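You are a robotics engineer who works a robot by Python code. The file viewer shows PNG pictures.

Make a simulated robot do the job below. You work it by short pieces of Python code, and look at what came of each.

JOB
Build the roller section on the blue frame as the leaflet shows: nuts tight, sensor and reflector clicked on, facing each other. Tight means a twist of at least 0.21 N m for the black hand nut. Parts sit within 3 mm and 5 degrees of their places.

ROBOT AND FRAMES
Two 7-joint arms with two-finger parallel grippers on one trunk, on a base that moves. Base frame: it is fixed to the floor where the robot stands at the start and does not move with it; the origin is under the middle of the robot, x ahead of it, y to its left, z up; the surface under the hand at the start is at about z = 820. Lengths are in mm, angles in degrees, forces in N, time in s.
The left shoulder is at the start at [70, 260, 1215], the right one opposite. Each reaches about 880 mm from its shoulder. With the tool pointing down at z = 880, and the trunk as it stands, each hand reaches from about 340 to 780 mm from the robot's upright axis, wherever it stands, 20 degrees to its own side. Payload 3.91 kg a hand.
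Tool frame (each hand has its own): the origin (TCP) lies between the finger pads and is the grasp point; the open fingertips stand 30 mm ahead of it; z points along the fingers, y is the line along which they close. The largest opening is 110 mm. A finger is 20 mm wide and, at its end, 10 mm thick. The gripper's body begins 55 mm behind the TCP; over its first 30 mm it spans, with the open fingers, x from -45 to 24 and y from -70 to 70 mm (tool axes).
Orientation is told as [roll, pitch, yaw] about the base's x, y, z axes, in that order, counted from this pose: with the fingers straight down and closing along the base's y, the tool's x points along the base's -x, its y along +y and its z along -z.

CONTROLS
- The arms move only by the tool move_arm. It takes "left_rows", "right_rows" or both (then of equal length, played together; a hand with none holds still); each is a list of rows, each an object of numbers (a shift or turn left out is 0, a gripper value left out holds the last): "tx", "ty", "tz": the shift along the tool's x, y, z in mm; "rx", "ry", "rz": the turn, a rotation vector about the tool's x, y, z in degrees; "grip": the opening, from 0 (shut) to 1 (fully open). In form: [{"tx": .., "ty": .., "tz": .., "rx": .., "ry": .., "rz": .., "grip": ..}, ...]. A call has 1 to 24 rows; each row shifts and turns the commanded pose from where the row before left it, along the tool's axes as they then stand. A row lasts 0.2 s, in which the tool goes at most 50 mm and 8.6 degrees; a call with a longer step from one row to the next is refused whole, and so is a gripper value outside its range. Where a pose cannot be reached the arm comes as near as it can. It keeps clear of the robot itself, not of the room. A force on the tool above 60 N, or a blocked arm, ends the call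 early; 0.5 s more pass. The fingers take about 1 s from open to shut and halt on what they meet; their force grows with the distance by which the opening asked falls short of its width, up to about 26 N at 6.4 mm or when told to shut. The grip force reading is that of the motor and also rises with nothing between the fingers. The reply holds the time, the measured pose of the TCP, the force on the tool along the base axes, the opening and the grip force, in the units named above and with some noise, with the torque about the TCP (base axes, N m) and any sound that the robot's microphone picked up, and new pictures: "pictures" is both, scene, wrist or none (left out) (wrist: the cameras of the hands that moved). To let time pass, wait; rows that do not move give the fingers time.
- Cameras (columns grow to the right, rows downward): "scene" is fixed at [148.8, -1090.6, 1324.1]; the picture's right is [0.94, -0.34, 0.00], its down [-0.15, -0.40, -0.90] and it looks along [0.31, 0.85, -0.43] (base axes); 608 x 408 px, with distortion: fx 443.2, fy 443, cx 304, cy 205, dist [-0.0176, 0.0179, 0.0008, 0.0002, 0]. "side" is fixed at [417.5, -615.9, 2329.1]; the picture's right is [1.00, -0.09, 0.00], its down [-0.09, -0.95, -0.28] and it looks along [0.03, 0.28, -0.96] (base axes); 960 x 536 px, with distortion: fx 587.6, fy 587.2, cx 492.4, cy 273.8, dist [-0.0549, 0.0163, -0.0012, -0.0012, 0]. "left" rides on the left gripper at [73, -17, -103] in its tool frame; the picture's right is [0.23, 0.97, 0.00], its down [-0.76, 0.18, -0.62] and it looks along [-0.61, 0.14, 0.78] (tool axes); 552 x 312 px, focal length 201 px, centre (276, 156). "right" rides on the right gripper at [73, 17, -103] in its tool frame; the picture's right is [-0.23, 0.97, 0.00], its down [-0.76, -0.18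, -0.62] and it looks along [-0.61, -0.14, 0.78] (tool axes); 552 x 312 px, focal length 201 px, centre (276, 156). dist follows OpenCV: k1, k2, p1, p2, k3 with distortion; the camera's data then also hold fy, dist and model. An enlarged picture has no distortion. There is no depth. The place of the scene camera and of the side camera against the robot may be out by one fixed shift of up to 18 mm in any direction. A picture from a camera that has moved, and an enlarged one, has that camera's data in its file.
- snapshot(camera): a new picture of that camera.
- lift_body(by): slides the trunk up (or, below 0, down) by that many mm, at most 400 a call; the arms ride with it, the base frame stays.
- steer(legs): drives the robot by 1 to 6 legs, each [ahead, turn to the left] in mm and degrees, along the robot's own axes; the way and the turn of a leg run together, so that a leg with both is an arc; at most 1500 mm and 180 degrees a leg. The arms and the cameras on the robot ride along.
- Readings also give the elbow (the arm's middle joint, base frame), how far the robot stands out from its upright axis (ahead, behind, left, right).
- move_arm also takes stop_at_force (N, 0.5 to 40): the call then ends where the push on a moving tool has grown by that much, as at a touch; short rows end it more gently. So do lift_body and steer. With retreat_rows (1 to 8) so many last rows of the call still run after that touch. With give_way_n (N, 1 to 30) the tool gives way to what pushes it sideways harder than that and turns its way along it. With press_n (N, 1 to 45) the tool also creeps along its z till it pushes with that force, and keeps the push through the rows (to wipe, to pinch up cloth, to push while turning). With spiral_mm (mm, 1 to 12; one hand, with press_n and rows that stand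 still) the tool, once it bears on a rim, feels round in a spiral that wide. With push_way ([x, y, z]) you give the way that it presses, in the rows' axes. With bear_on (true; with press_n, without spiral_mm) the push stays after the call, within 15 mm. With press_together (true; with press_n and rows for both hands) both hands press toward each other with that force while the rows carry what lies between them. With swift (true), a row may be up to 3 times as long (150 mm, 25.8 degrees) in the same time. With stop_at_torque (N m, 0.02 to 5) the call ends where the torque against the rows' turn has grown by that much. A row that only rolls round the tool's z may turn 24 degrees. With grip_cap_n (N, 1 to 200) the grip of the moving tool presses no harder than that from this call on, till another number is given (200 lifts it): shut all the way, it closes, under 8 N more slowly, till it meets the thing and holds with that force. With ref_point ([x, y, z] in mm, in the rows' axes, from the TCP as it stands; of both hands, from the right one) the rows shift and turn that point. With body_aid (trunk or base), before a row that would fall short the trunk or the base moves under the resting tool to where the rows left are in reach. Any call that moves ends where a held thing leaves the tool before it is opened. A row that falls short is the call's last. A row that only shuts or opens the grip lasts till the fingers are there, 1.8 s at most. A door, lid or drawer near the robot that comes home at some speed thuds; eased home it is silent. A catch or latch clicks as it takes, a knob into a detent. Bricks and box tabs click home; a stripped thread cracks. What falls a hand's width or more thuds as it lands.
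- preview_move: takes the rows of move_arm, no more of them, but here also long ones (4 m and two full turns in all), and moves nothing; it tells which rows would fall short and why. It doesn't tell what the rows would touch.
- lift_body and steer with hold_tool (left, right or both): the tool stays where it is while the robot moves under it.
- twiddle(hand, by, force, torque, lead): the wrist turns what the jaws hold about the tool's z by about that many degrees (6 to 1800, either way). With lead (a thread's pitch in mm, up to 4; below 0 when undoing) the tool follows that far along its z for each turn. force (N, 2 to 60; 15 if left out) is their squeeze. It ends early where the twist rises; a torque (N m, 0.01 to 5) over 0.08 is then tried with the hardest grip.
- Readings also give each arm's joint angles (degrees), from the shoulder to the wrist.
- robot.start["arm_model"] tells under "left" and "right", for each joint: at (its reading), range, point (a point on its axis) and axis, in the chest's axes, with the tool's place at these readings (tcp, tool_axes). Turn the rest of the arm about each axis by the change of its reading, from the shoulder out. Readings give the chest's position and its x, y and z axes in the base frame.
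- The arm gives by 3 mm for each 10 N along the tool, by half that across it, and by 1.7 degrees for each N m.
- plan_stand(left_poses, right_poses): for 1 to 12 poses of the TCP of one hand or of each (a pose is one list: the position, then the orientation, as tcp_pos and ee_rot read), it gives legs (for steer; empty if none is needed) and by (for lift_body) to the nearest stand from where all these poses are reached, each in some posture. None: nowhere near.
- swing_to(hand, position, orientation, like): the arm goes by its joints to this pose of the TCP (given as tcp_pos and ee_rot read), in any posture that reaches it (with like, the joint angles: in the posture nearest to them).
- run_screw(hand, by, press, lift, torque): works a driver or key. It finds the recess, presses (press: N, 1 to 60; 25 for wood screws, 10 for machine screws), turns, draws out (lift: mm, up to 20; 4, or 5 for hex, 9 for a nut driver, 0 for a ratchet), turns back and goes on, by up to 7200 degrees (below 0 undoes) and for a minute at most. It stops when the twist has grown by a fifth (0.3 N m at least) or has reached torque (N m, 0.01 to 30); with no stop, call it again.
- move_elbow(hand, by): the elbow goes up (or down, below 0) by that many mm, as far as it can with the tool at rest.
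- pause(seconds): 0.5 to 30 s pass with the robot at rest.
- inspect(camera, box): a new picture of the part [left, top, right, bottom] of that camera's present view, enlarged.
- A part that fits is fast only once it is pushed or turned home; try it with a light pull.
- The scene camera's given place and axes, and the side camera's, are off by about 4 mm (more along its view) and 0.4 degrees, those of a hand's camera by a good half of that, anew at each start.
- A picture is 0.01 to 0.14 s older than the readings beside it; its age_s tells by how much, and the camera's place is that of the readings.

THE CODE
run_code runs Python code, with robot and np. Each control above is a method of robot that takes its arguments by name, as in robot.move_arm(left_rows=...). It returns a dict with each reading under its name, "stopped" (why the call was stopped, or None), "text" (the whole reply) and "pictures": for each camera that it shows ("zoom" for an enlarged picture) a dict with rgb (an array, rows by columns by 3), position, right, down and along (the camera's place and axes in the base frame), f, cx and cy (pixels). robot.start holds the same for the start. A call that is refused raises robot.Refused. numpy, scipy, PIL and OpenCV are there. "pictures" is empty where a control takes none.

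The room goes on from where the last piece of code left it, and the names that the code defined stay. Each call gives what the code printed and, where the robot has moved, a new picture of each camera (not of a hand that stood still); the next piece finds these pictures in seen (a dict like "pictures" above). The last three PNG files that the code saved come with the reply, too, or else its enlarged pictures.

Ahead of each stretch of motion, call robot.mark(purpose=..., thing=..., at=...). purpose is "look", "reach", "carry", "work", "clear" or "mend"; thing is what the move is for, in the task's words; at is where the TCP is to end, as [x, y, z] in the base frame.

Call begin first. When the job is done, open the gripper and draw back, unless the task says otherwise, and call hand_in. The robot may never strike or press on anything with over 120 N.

Request:
begin()

```text
The code runs in /workdir/runs/start0.
time: 0.0
left_tcp_pos: [316.9, 14.0, 1186.2]
left_ee_rot: [0.0, 0.0, 0.1]
left_ft_force: [0.7, 0.6, 0.7]
left_moment: [0.0, -0.01, 0.01]
left_width: 109.7
left_finger_force: 0.1
left_joint angles: [132.1, 5.0, -84.1, 122.2, -71.7, 39.5, -143.8]
left_elbow: [349.2, 263.2, 1472.2]
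right_tcp_pos: [411.3, -479.4, 1169.4]
right_ee_rot: [0.0, 0.0, 0.0]
right_ft_force: [-0.2, 0.7, 0.1]
right_moment: [-0.01, 0.0, 0.04]
right_width: 110.0
right_finger_force: 0.0
right_joint angles: [-14.6, 134.2, 15.9, 110.6, -68.8, 37.8, 130.2]
right_elbow: [167.7, -524.9, 1471.3]
trunk travel left (down, up): [-725.0, 215.0]
robot x, y, heading: [2.5, -1.4, 0.3]
stands out: [466.0, 284.0, 333.0, 608.0]
chest position: [-1.2, 0.0, 1215.1]
chest axes: [[1.0, 0.0, -0.0001], [0.0, 1.0, 0.0002], [0.0001, -0.0002, 1.0]]
at 0 s; pictures: scene, right, left, side
```

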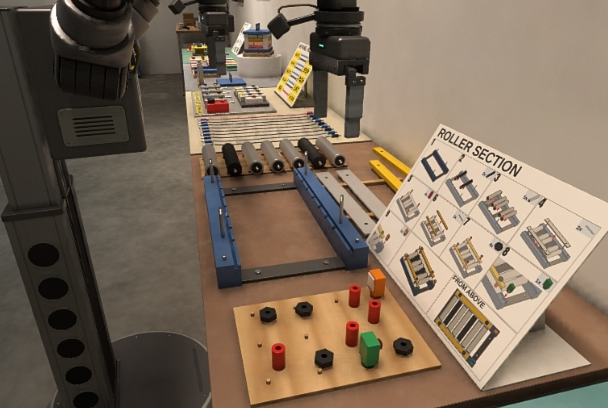

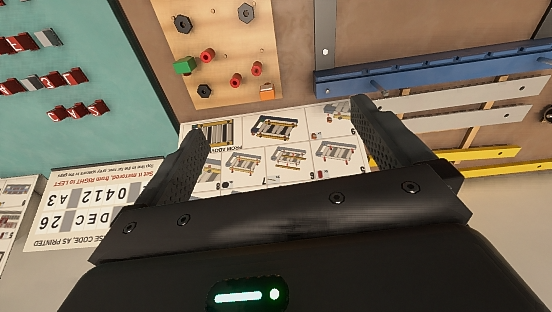

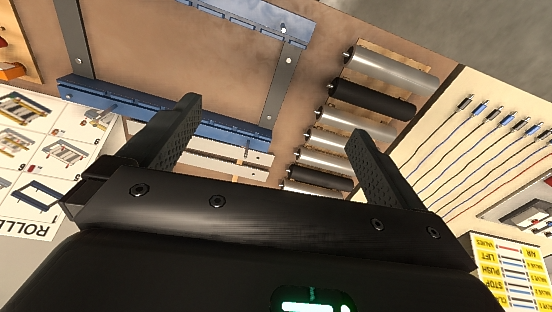

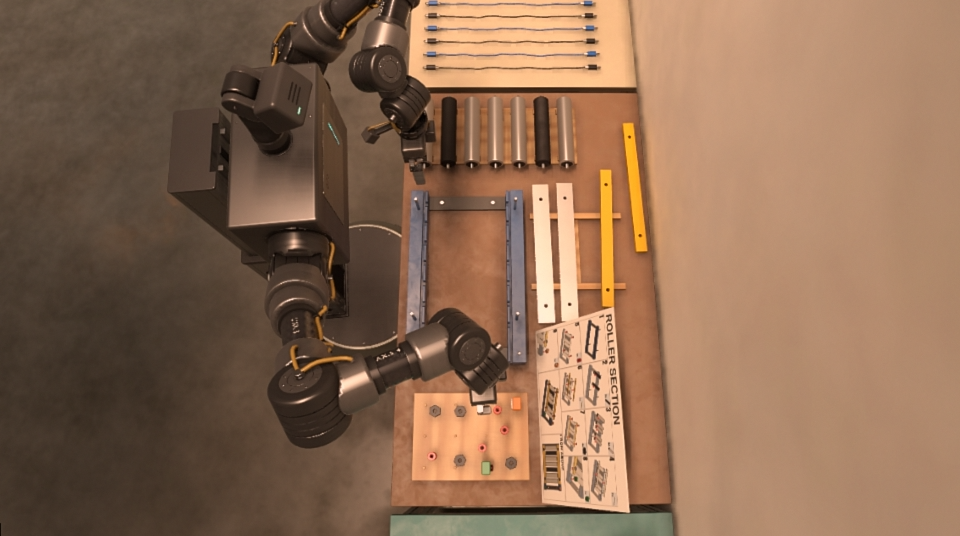

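```python
from PIL import Image
import cv2
print(robot.start.keys())
print(robot.start['text'])
def save(p,name): Image.fromarray(np.asarray(p['rgb']).astype('uint8')).save(name)
def zoom(cam,box,name=None):
    r=robot.inspect(camera=cam,box=box)
    p=r['pictures']['zoom']
    if name: save(p,name)
    return p
z1=zoom('scene',[360,115,608,400],'z1.png')
z2=zoom('side',[520,300,640,520],'z2.png')
print(z1['rgb'].shape,{k:v for k,v in z1.items() if k!='rgb'})
print(robot.start['arm_model'])
```

```text
dict_keys(['stopped', 'text', 'time', 'left_tcp_pos', 'left_ee_rot', 'left_ft_force', 'left_moment', 'left_width', 'left_finger_force', 'left_joint angles', 'left_elbow', 'right_tcp_pos', 'right_ee_rot', 'right_ft_force', 'right_moment', 'right_width', 'right_finger_force', 'right_joint angles', 'right_elbow', 'trunk travel left (down, up)', 'robot x, y, heading', 'stands out', 'chest position', 'chest axes', 'pictures', 'arm_model'])
time: 0.0
left_tcp_pos: [316.9, 14.0, 1186.2]
left_ee_rot: [0.0, 0.0, 0.1]
left_ft_force: [0.7, 0.6, 0.7]
left_moment: [0.0, -0.01, 0.01]
left_width: 109.7
left_finger_force: 0.1
left_joint angles: [132.1, 5.0, -84.1, 122.2, -71.7, 39.5, -143.8]
left_elbow: [349.2, 263.2, 1472.2]
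right_tcp_pos: [411.3, -479.4, 1169.4]
right_ee_rot: [0.0, 0.0, 0.0]
right_ft_force: [-0.2, 0.7, 0.1]
right_moment: [-0.01, 0.0, 0.04]
right_width: 110.0
right_finger_force: 0.0
right_joint angles: [-14.6, 134.2, 15.9, 110.6, -68.8, 37.8, 130.2]
right_elbow: [167.7, -524.9, 1471.3]
trunk travel left (down, up): [-725.0, 215.0]
robot x, y, heading: [2.5, -1.4, 0.3]
stands out: [466.0, 284.0, 333.0, 608.0]
chest position: [-1.2, 0.0, 1215.1]
chest axes: [[1.0, 0.0, -0.0001], [0.0, 1.0, 0.0002], [0.0001, -0.0002, 1.0]]
(410, 608, 3) {'position': array([  148.8, -1090.6,  1324.1]), 'right': array([ 0.9397, -0.342 ,  0.    ]), 'down': array([-0.1468, -0.4033, -0.9032]), 'along': array([ 0.3089,  0.8487, -0.4292]), 'f': 634.3, 'cx': 167.8, 'cy': 129.6, 'age_s': 0.093}
{'left': {'at': [132.1, 5.02, -84.11, 122.25, -71.65, 39.51, -143.81], 'range': [[-66.0, 170.0], [-23.0, 147.0], [-147.0, 147.0], [2.0, 144.0], [-84.0, 84.0], [-115.0, 115.0], [-172.0, 172.0]], 'point': [[69.8, 188.0, 0.0], [69.8, 260.4, 0.0], [153.7, 270.3, 75.9], [349.4, 262.8, 257.0], [276.3, 43.4, 220.4], [316.2, 14.3, 160.6], [316.2, 14.3, 105.6]], 'axis': [[0.0, -1.0, 0.0002], [-0.6705, 0.0001, 0.7419], [-0.739, -0.0877, -0.6679], [0.6737, -0.1023, -0.7319], [-0.6228, 0.4546, -0.6367], [0.5897, 0.8076, -0.0002], [-0.0004, 0.0006, 1.0]], 'slides': [False, False, False, False, False, False, False], 'tcp': [316.3, 14.2, -29.4], 'tool_axes': [[-1.0, -0.001, -0.0004], [-0.001, 1.0, -0.0006], [0.0004, -0.0006, -1.0]]}, 'right': {'at': [-14.63, 134.18, 15.94, 110.6, -68.76, 37.79, 130.18], 'range': [[-66.0, 170.0], [-23.0, 147.0], [-147.0, 147.0], [2.0, 144.0], [-84.0, 84.0], [-115.0, 115.0], [-172.0, 172.0]], 'point': [[69.8, -187.5, 0.1], [69.8, -259.9, 0.1], [89.8, -341.3, 76.7], [166.8, -525.3, 253.8], [381.1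, -443.9, 206.4], [411.8, -480.2, 145.1], [411.8, -480.2, 90.1]], 'axis': [[0.0, -1.0, 0.0002], [-0.9676, 0.0001, 0.2524], [0.1759, -0.717, 0.6746], [-0.0917, 0.6703, 0.7364], [0.5096, -0.6037, 0.6131], [0.7642, 0.645, 0.0], [0.0002, -0.0003, -1.0]], 'slides': [False, False, False, False, False, False, False], 'tcp': [411.8, -480.3, -44.9], 'tool_axes': [[-1.0, 0.0003, -0.0002], [0.0003, 1.0, -0.0003], [0.0002, -0.0003, -1.0]]}}
at 0 s; pictures: z1.png, z2.png
```

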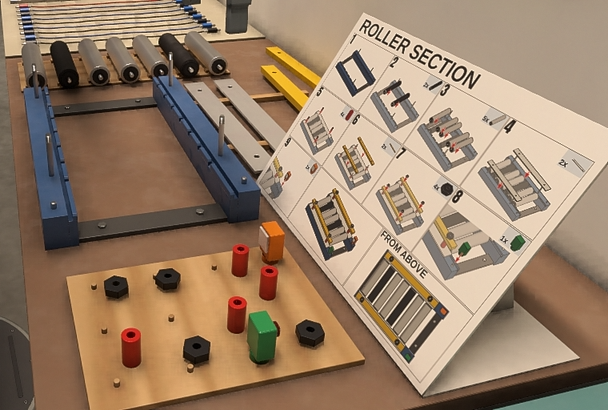

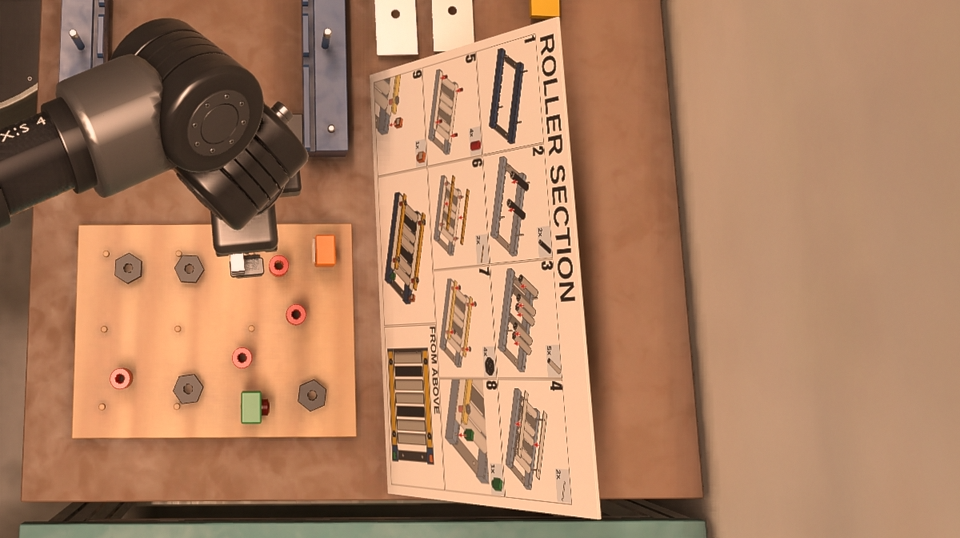

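```python
from scipy.spatial.transform import Rotation as Rot
def ray(p,u,v):
    if 'dist' in p and p['dist'] is not None:
        K=np.array([[p['f'],0,p['cx']],[0,p.get('fy',p['f']),p['cy']],[0,0,1.]])
        x,y=cv2.undistortPoints(np.array([[[u,v]]],float),K,np.array(p['dist'],float))[0,0]
    else:
        x=(u-p['cx'])/p['f']; y=(v-p['cy'])/p.get('fy',p['f'])
    d=x*np.array(p['right'])+y*np.array(p['down'])+np.array(p['along'])
    return np.array(p['position'],float),d/np.linalg.norm(d)
def onz(p,u,v,z):
    o,d=ray(p,u,v); return o+d*(z-o[2])/d[2]
def proj(p,P):
    P=np.asarray(P,float); q=P-np.array(p['position'])
    x=q@np.array(p['right']); y=q@np.array(p['down']); z=q@np.array(p['along'])
    x=x/z;y=y/z
    if 'dist' in p and p['dist'] is not None:
        k1,k2,p1,p2,k3=p['dist']; r2=x*x+y*y; s=1+k1*r2+k2*r2**2+k3*r2**3
        x,y=x*s+2*p1*x*y+p2*(r2+2*x*x), y*s+p1*(r2+2*y*y)+2*p2*x*y
    return np.stack([x*p['f']+p['cx'],y*p.get('fy',p['f'])+p['cy']],-1),z
def tri(obs):
    A=np.zeros((3,3));b=np.zeros(3);R=[]
    for p,u,v in obs:
        o,d=ray(p,u,v); M=np.eye(3)-np.outer(d,d); A+=M;b+=M@o;R.append((M,o))
    X=np.linalg.solve(A,b)
    return X,[round(float(np.linalg.norm(M@(X-o))),2) for M,o in R]
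def rect(pics,O,U,V,w,h,s):
    # plane O + a*U + b*V, s px per mm
    a,b=np.meshgrid(np.arange(int(w*s))/s,np.arange(int(h*s))/s)
    P=np.array(O,float)+a[...,None]*np.array(U,float)+b[...,None]*np.array(V,float)
    acc=np.zeros(P.shape);ws=np.zeros(a.shape)
    for p in pics:
        uv,z=proj(p,P); H,W=p['rgb'].shape[:2]
        wgt=np.clip(np.minimum(np.minimum(uv[...,0],W-1-uv[...,0]),np.minimum(uv[...,1],H-1-uv[...,1])),0,40)*(z>0)
        im=cv2.remap(np.asarray(p['rgb']).astype('uint8'),uv[...,0].astype('f4'),uv[...,1].astype('f4'),cv2.INTER_CUBIC)
        acc+=im*wgt[...,None];ws+=wgt
    return (acc/np.maximum(ws,1e-6)[...,None]).astype('uint8')
S0=robot.start['pictures']
print({k:v for k,v in S0['side'].items() if k!='rgb'})
for a,b in [((440,124),(612,308)),((366,240),(536,331)),((481,390),(542,503))]:
    print(tri([(S0['scene'],*a),(S0['side'],*b)]))
tiles=[]
for x in (355,420,485,506):
    for y in (115,160,205,250,295,330):
        tiles.append(zoom('scene',[x,y,x+102,y+68]))
A,_=tri([(S0['scene'],440,124),(S0['side'],612,308)])
B,_=tri([(S0['scene'],366,240),(S0['side'],536,331)])
C,_=tri([(S0['scene'],481,390),(S0['side'],542,503)])
U=(C-B)/np.linalg.norm(C-B); V=(B-A); V-=U*(V@U); V/=np.linalg.norm(V)
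print(np.linalg.norm(C-B),np.linalg.norm(B-A))
im=rect(tiles,A-U*10-V*10,U,V,np.linalg.norm(C-B)+20,np.linalg.norm(B-A)+20,4)
Image.fromarray(im).save('leaf.png'); print(im.shape)
```

```text
{'position': array([ 417.5, -615.9, 2329.1]), 'right': array([ 0.9956, -0.0937,  0.    ]), 'down': array([-0.0898, -0.9548, -0.2833]), 'along': array([ 0.0265,  0.282 , -0.959 ]), 'f': 587.6, 'cx': 492.4, 'cy': 273.8, 'fy': 587.2, 'dist': array([-0.0549,  0.0163, -0.0012, -0.0012,  0.    ]), 'model': 'radial', 'age_s': 0.079}
(array([ 706.4878077 , -354.59109305, 1087.27124165]), [3.83, 3.83])
(array([ 560.03873391, -343.54342753,  839.34737771]), [4.65, 4.65])
(array([ 525.26483194, -760.34114562,  834.76505701]), [2.01, 2.01])
418.2709166586373 288.15902630401365
(1232, 1753, 3)
at 0 s; pictures: leaf.png
```

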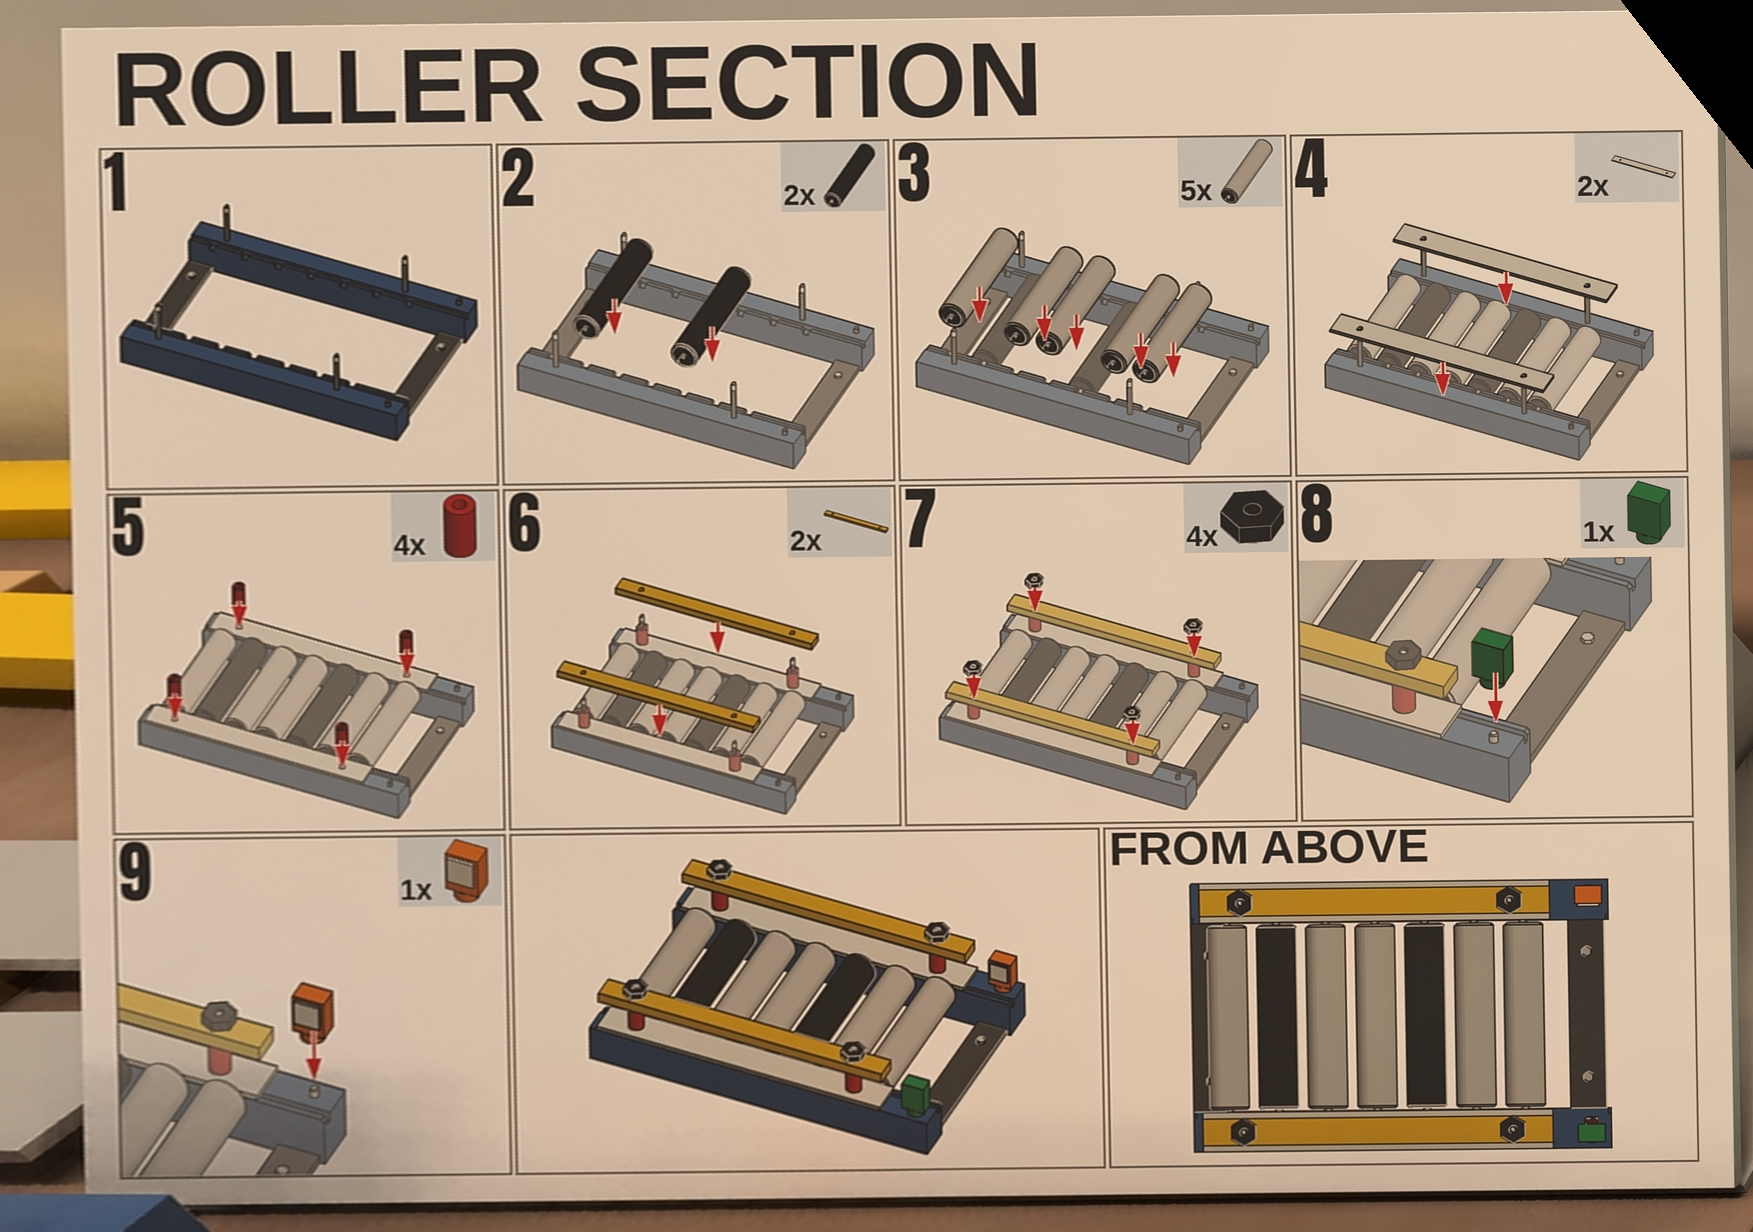

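```python
Image.fromarray(im[820:1180,1100:1700]).resize((1500,900),Image.LANCZOS).save('leaf2.png')
side_tiles=[]
for x in (385,500):
    for y in (85,150,215,280,345,410):
        side_tiles.append(zoom('side',[x,y,x+160,y+90]))
print(side_tiles[0]['f'],side_tiles[0]['rgb'].shape)
def topview(pics,x0,x1,y0,y1,z,s,name,grid=20):
    # image: right = -y, up = +x
    im=rect(pics,[x1,y1,z],[0,-1,0],[-1,0,0],y1-y0,x1-x0,s).copy()
    for y in range(int(np.ceil(y0/grid)*grid),int(y1)+1,grid):
        u=int(round((y1-y)*s)); cv2.line(im,(u,0),(u,8),(0,255,255),1); cv2.putText(im,str(y),(u-14,20),0,0.35,(0,255,255),1)
    for x in range(int(np.ceil(x0/grid)*grid),int(x1)+1,grid):
        v=int(round((x1-x)*s)); cv2.line(im,(0,v),(8,v),(0,255,255),1); cv2.putText(im,str(x),(10,v+4),0,0.35,(0,255,255),1)
    Image.fromarray(im).save(name); return im
topview(side_tiles,230,880,-420,320,850,2.4,'top.png',40);
```

```text
3471.5 (538, 960, 3)
at 0 s; pictures: leaf2.png, top.png
```

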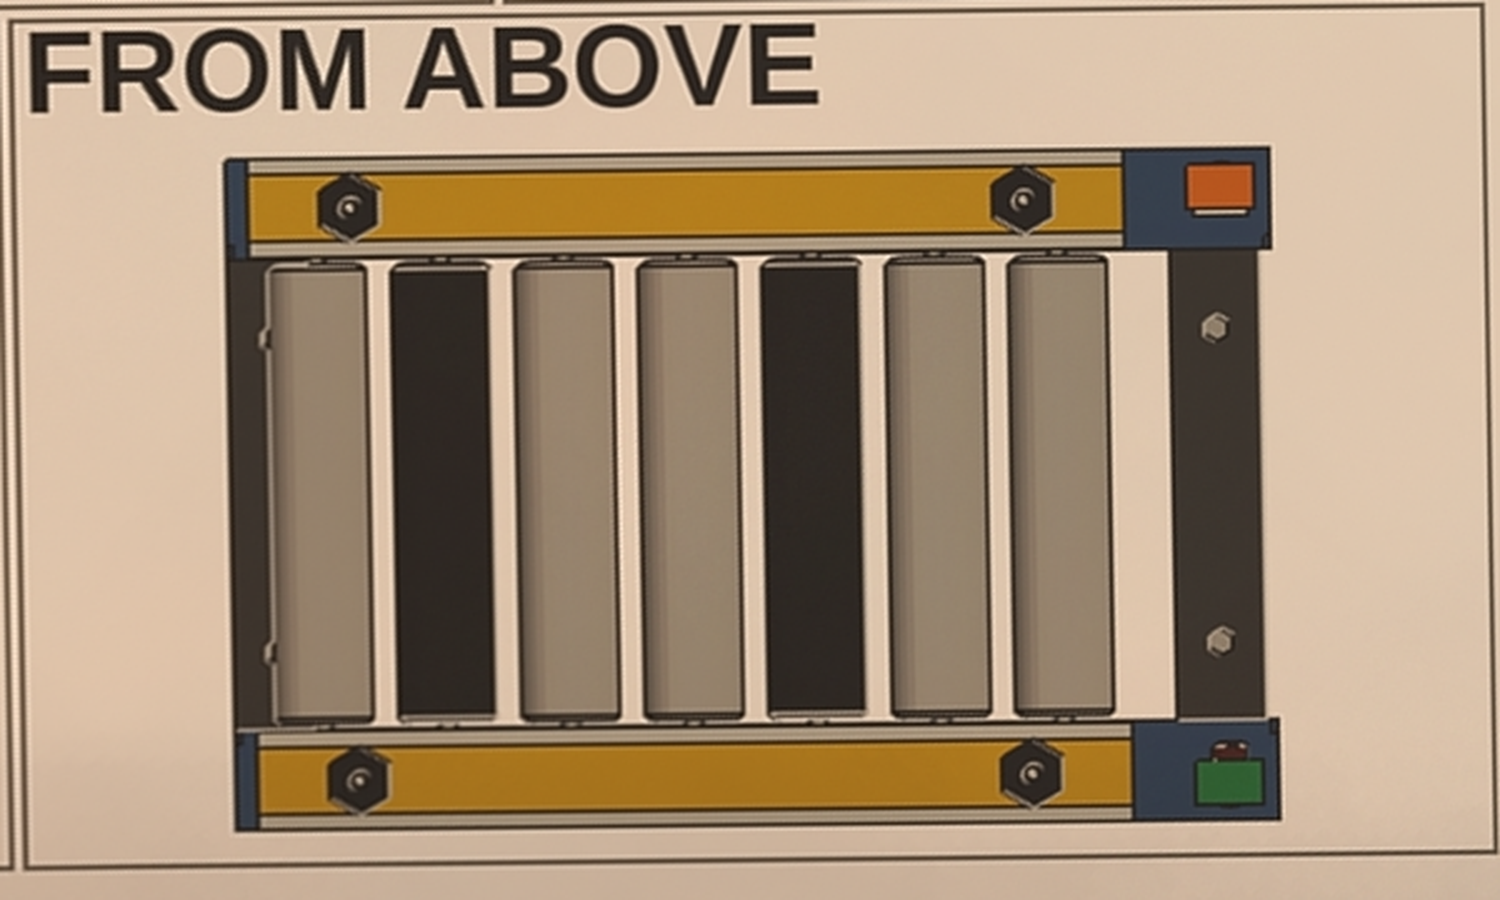

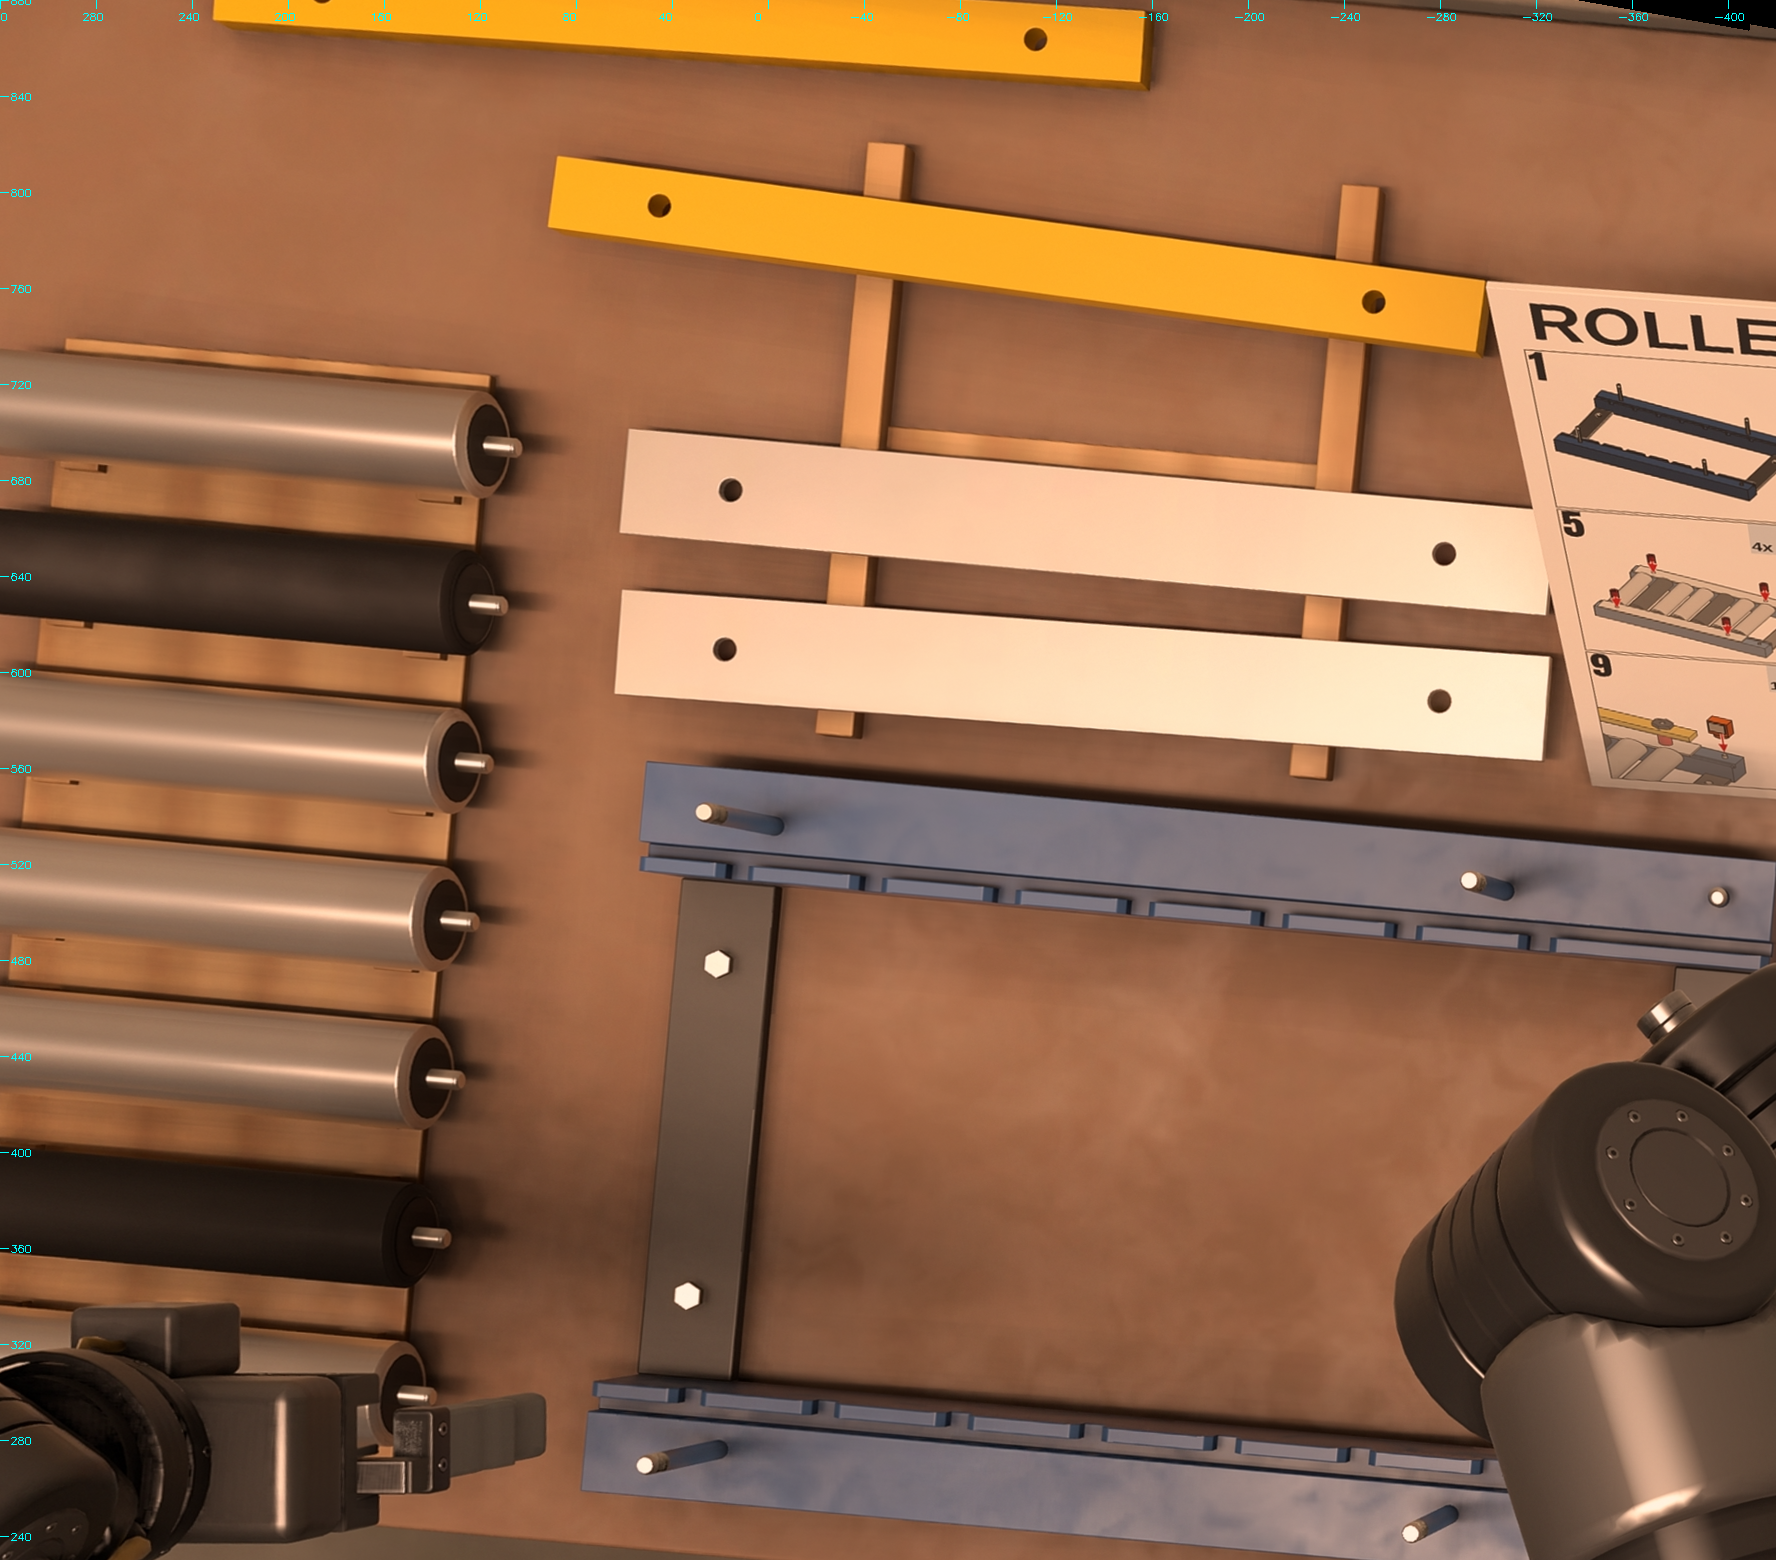

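```python
scene_tiles=list(tiles)
for x in (190,270,350):
    for y in (130,180,230,280,330):
        scene_tiles.append(zoom('scene',[x,y,x+102,y+68]))
def mosaic(pics,base,box,s,name=None):
    # virtual undistorted camera equal to base
    l,t,r,b=box
    v={k:base[k] for k in('position','right','down','along')}
    v['f']=base['f']*s; v['cx']=(base['cx']-l)*s; v['cy']=(base['cy']-t)*s
    W,H=int((r-l)*s),int((b-t)*s)
    O=np.array(v['position'])+1000*(np.array(v['along'])-v['cx']/v['f']*np.array(v['right'])-v['cy']/v['f']*np.array(v['down']))
    k=v['f']/1000
    v['rgb']=rect(pics,O,v['right'],v['down'],W/k+1e-6,H/k+1e-6,k)
    if name: save(v,name)
    return v
M1=mosaic(scene_tiles,S0['scene'],[190,130,450,300],6.5,'m1.png')
M2=mosaic(scene_tiles,S0['scene'],[220,255,455,400],6.5,'m2.png')
topview(side_tiles,230,600,-760,-380,835,3.5,'top2.png',20);
```

```text
at 0 s; pictures: m1.png, m2.png, top2.png
```

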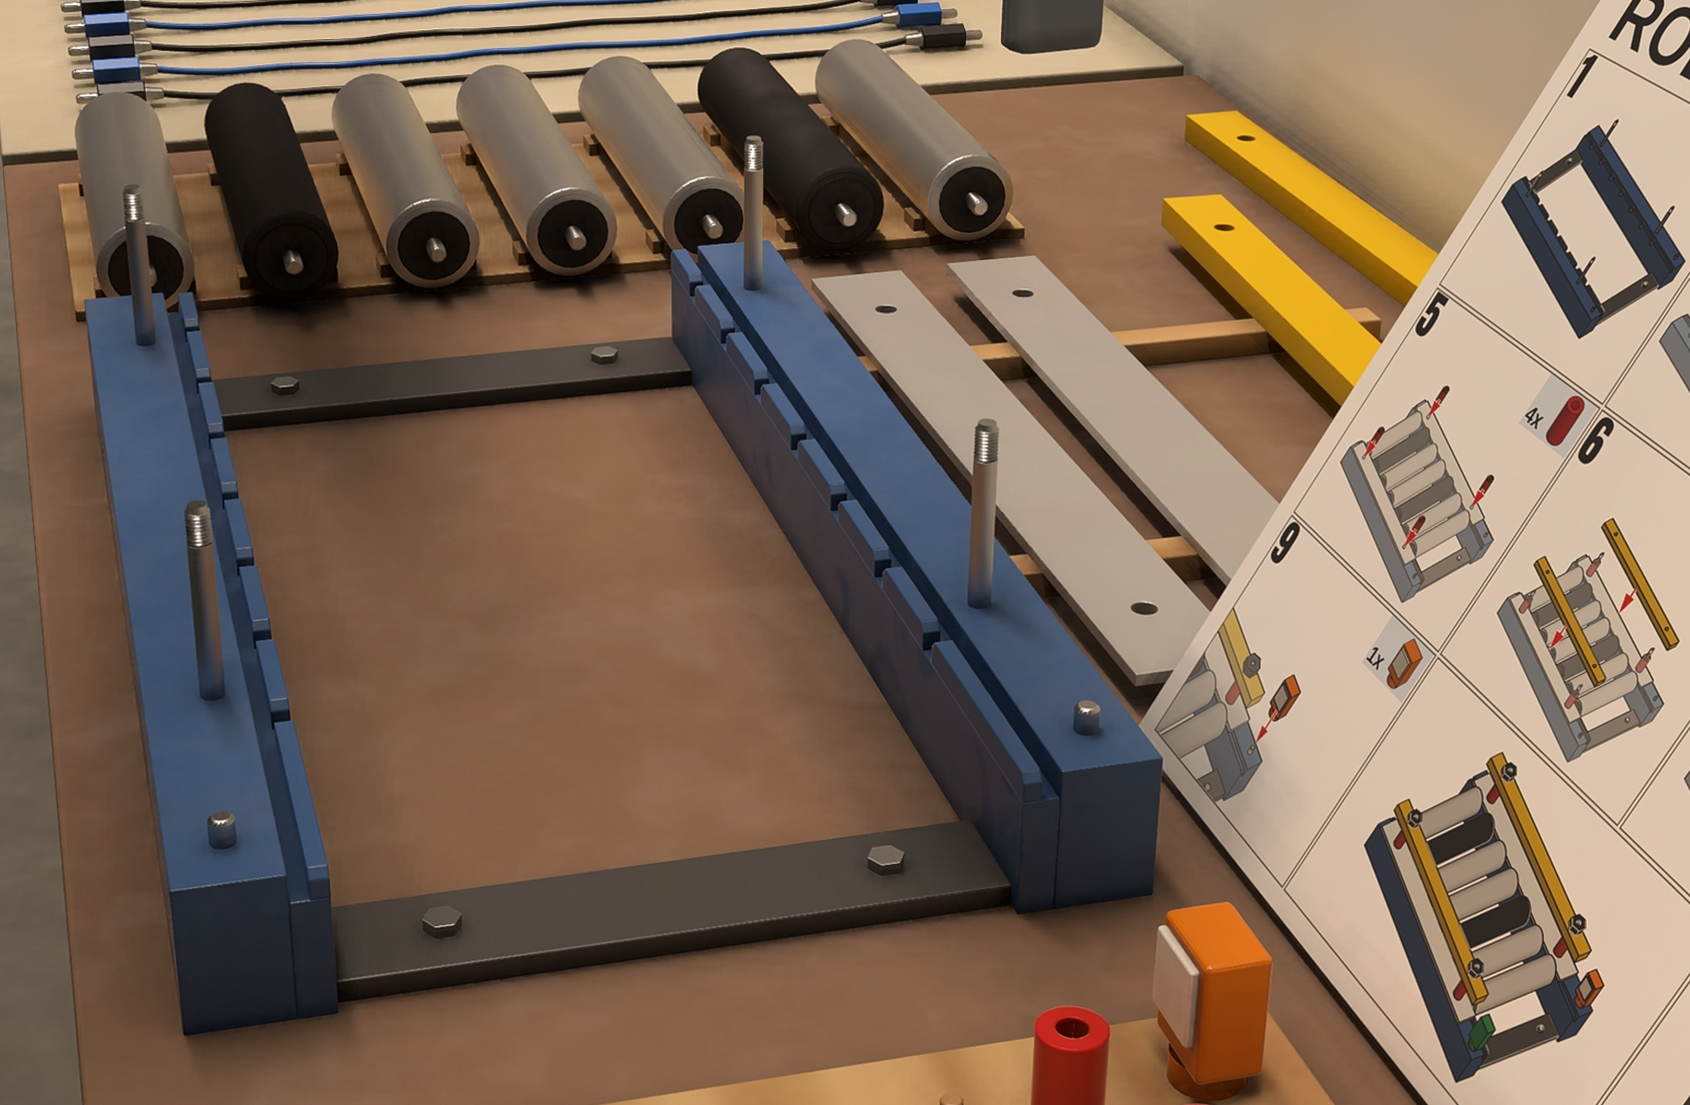

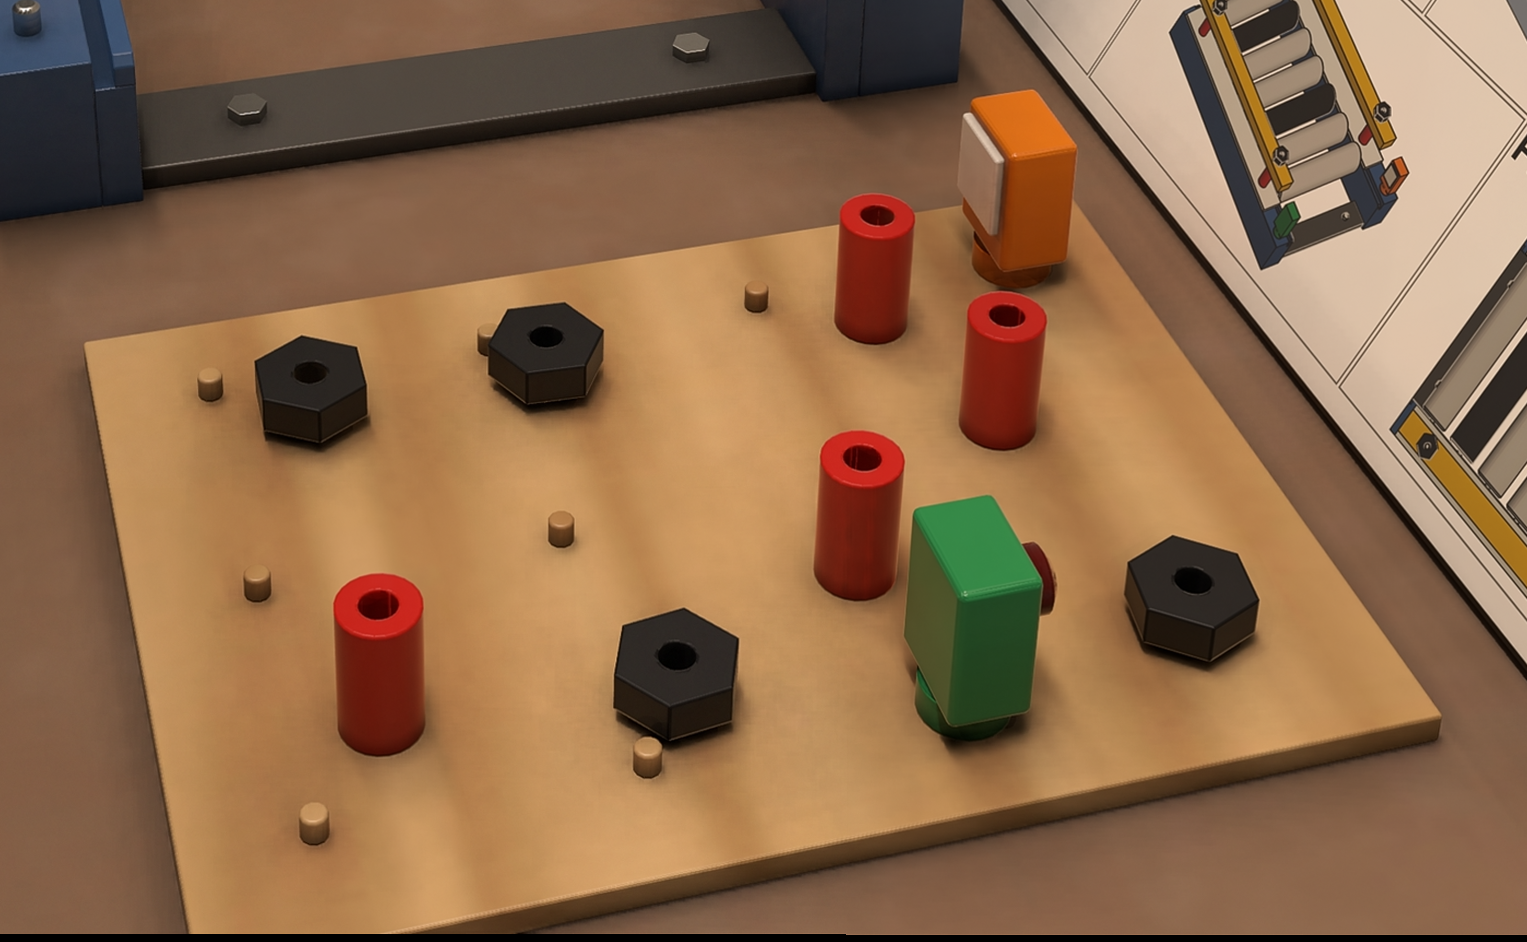

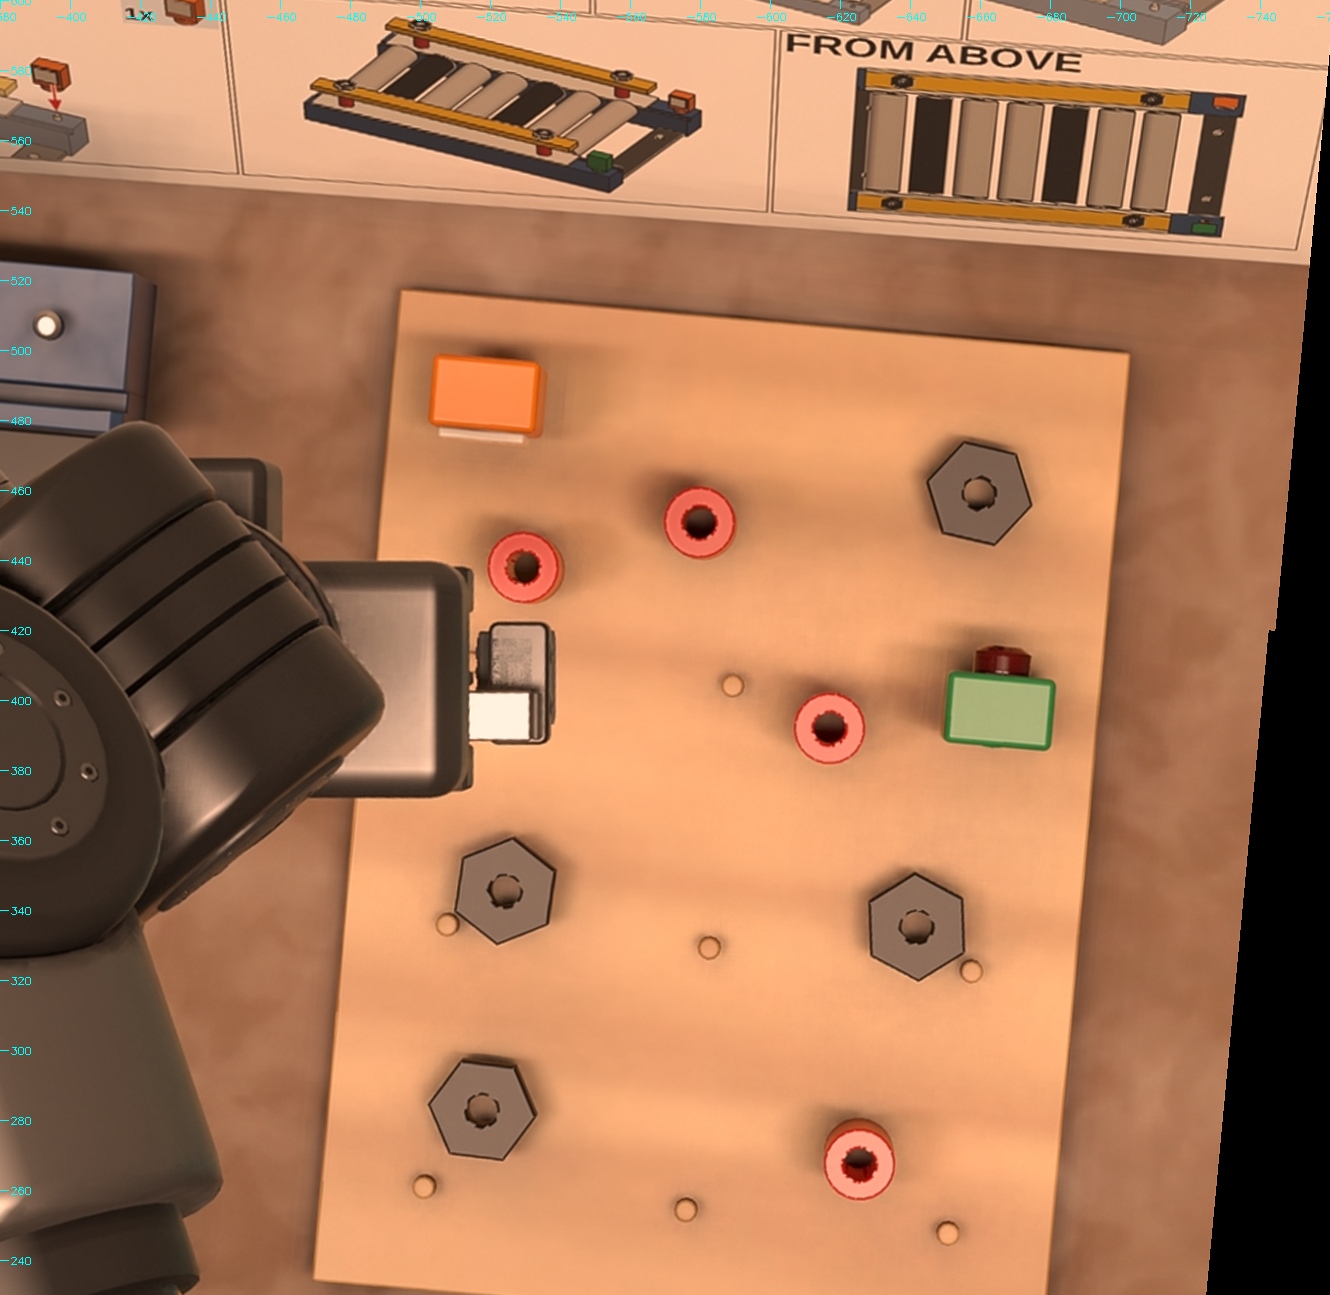

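```python
def hand_tiles(cam,box,w=92,h=52):
    l,t,r,b=box; out=[]
    nx=max(1,int(np.ceil((r-l-w)/(w*0.85)))+1); ny=max(1,int(np.ceil((b-t-h)/(h*0.85)))+1)
    for x in np.linspace(l,max(l,r-w),nx):
        for y in np.linspace(t,max(t,b-h),ny):
            out.append(zoom(cam,[int(x),int(y),int(x)+w,int(y)+h]))
    return out
L0t=hand_tiles('left',[0,0,460,208]); R0t=hand_tiles('right',[140,0,552,190])
for p in L0t[:3]+[S0['left']]: print({k:v for k,v in p.items() if k!='rgb'})
L0=mosaic(L0t,S0['left'],[40,0,450,205],4.4,'l0.png')
R0=mosaic(R0t,S0['right'],[145,0,552,185],4.4,'r0.png')
```

```text
{'position': array([ 241.9,   -3.9, 1287.9]), 'right': array([-0.2287,  0.9735, -0.0017]), 'down': array([0.7599, 0.1797, 0.6247]), 'along': array([ 0.6084,  0.1416, -0.7809]), 'f': 1205.7, 'cx': 1656.0, 'cy': 936.0, 'age_s': 0.044}
{'position': array([ 241.9,   -3.9, 1287.9]), 'right': array([-0.2287,  0.9735, -0.0017]), 'down': array([0.7599, 0.1797, 0.6247]), 'along': array([ 0.6084,  0.1416, -0.7809]), 'f': 1205.7, 'cx': 1656.0, 'cy': 702.0, 'age_s': 0.044}
{'position': array([ 241.9,   -3.9, 1287.9]), 'right': array([-0.2287,  0.9735, -0.0017]), 'down': array([0.7599, 0.1797, 0.6247]), 'along': array([ 0.6084,  0.1416, -0.7809]), 'f': 1205.7, 'cx': 1656.0, 'cy': 468.0, 'age_s': 0.044}
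{'position': array([ 241.9,   -3.9, 1287.9]), 'right': array([-0.2287,  0.9735, -0.0017]), 'down': array([0.7599, 0.1797, 0.6247]), 'along': array([ 0.6084,  0.1416, -0.7809]), 'f': 201.0, 'cx': 276.0, 'cy': 156.0, 'age_s': 0.044}
at 0 s; pictures: l0.png, r0.png
```

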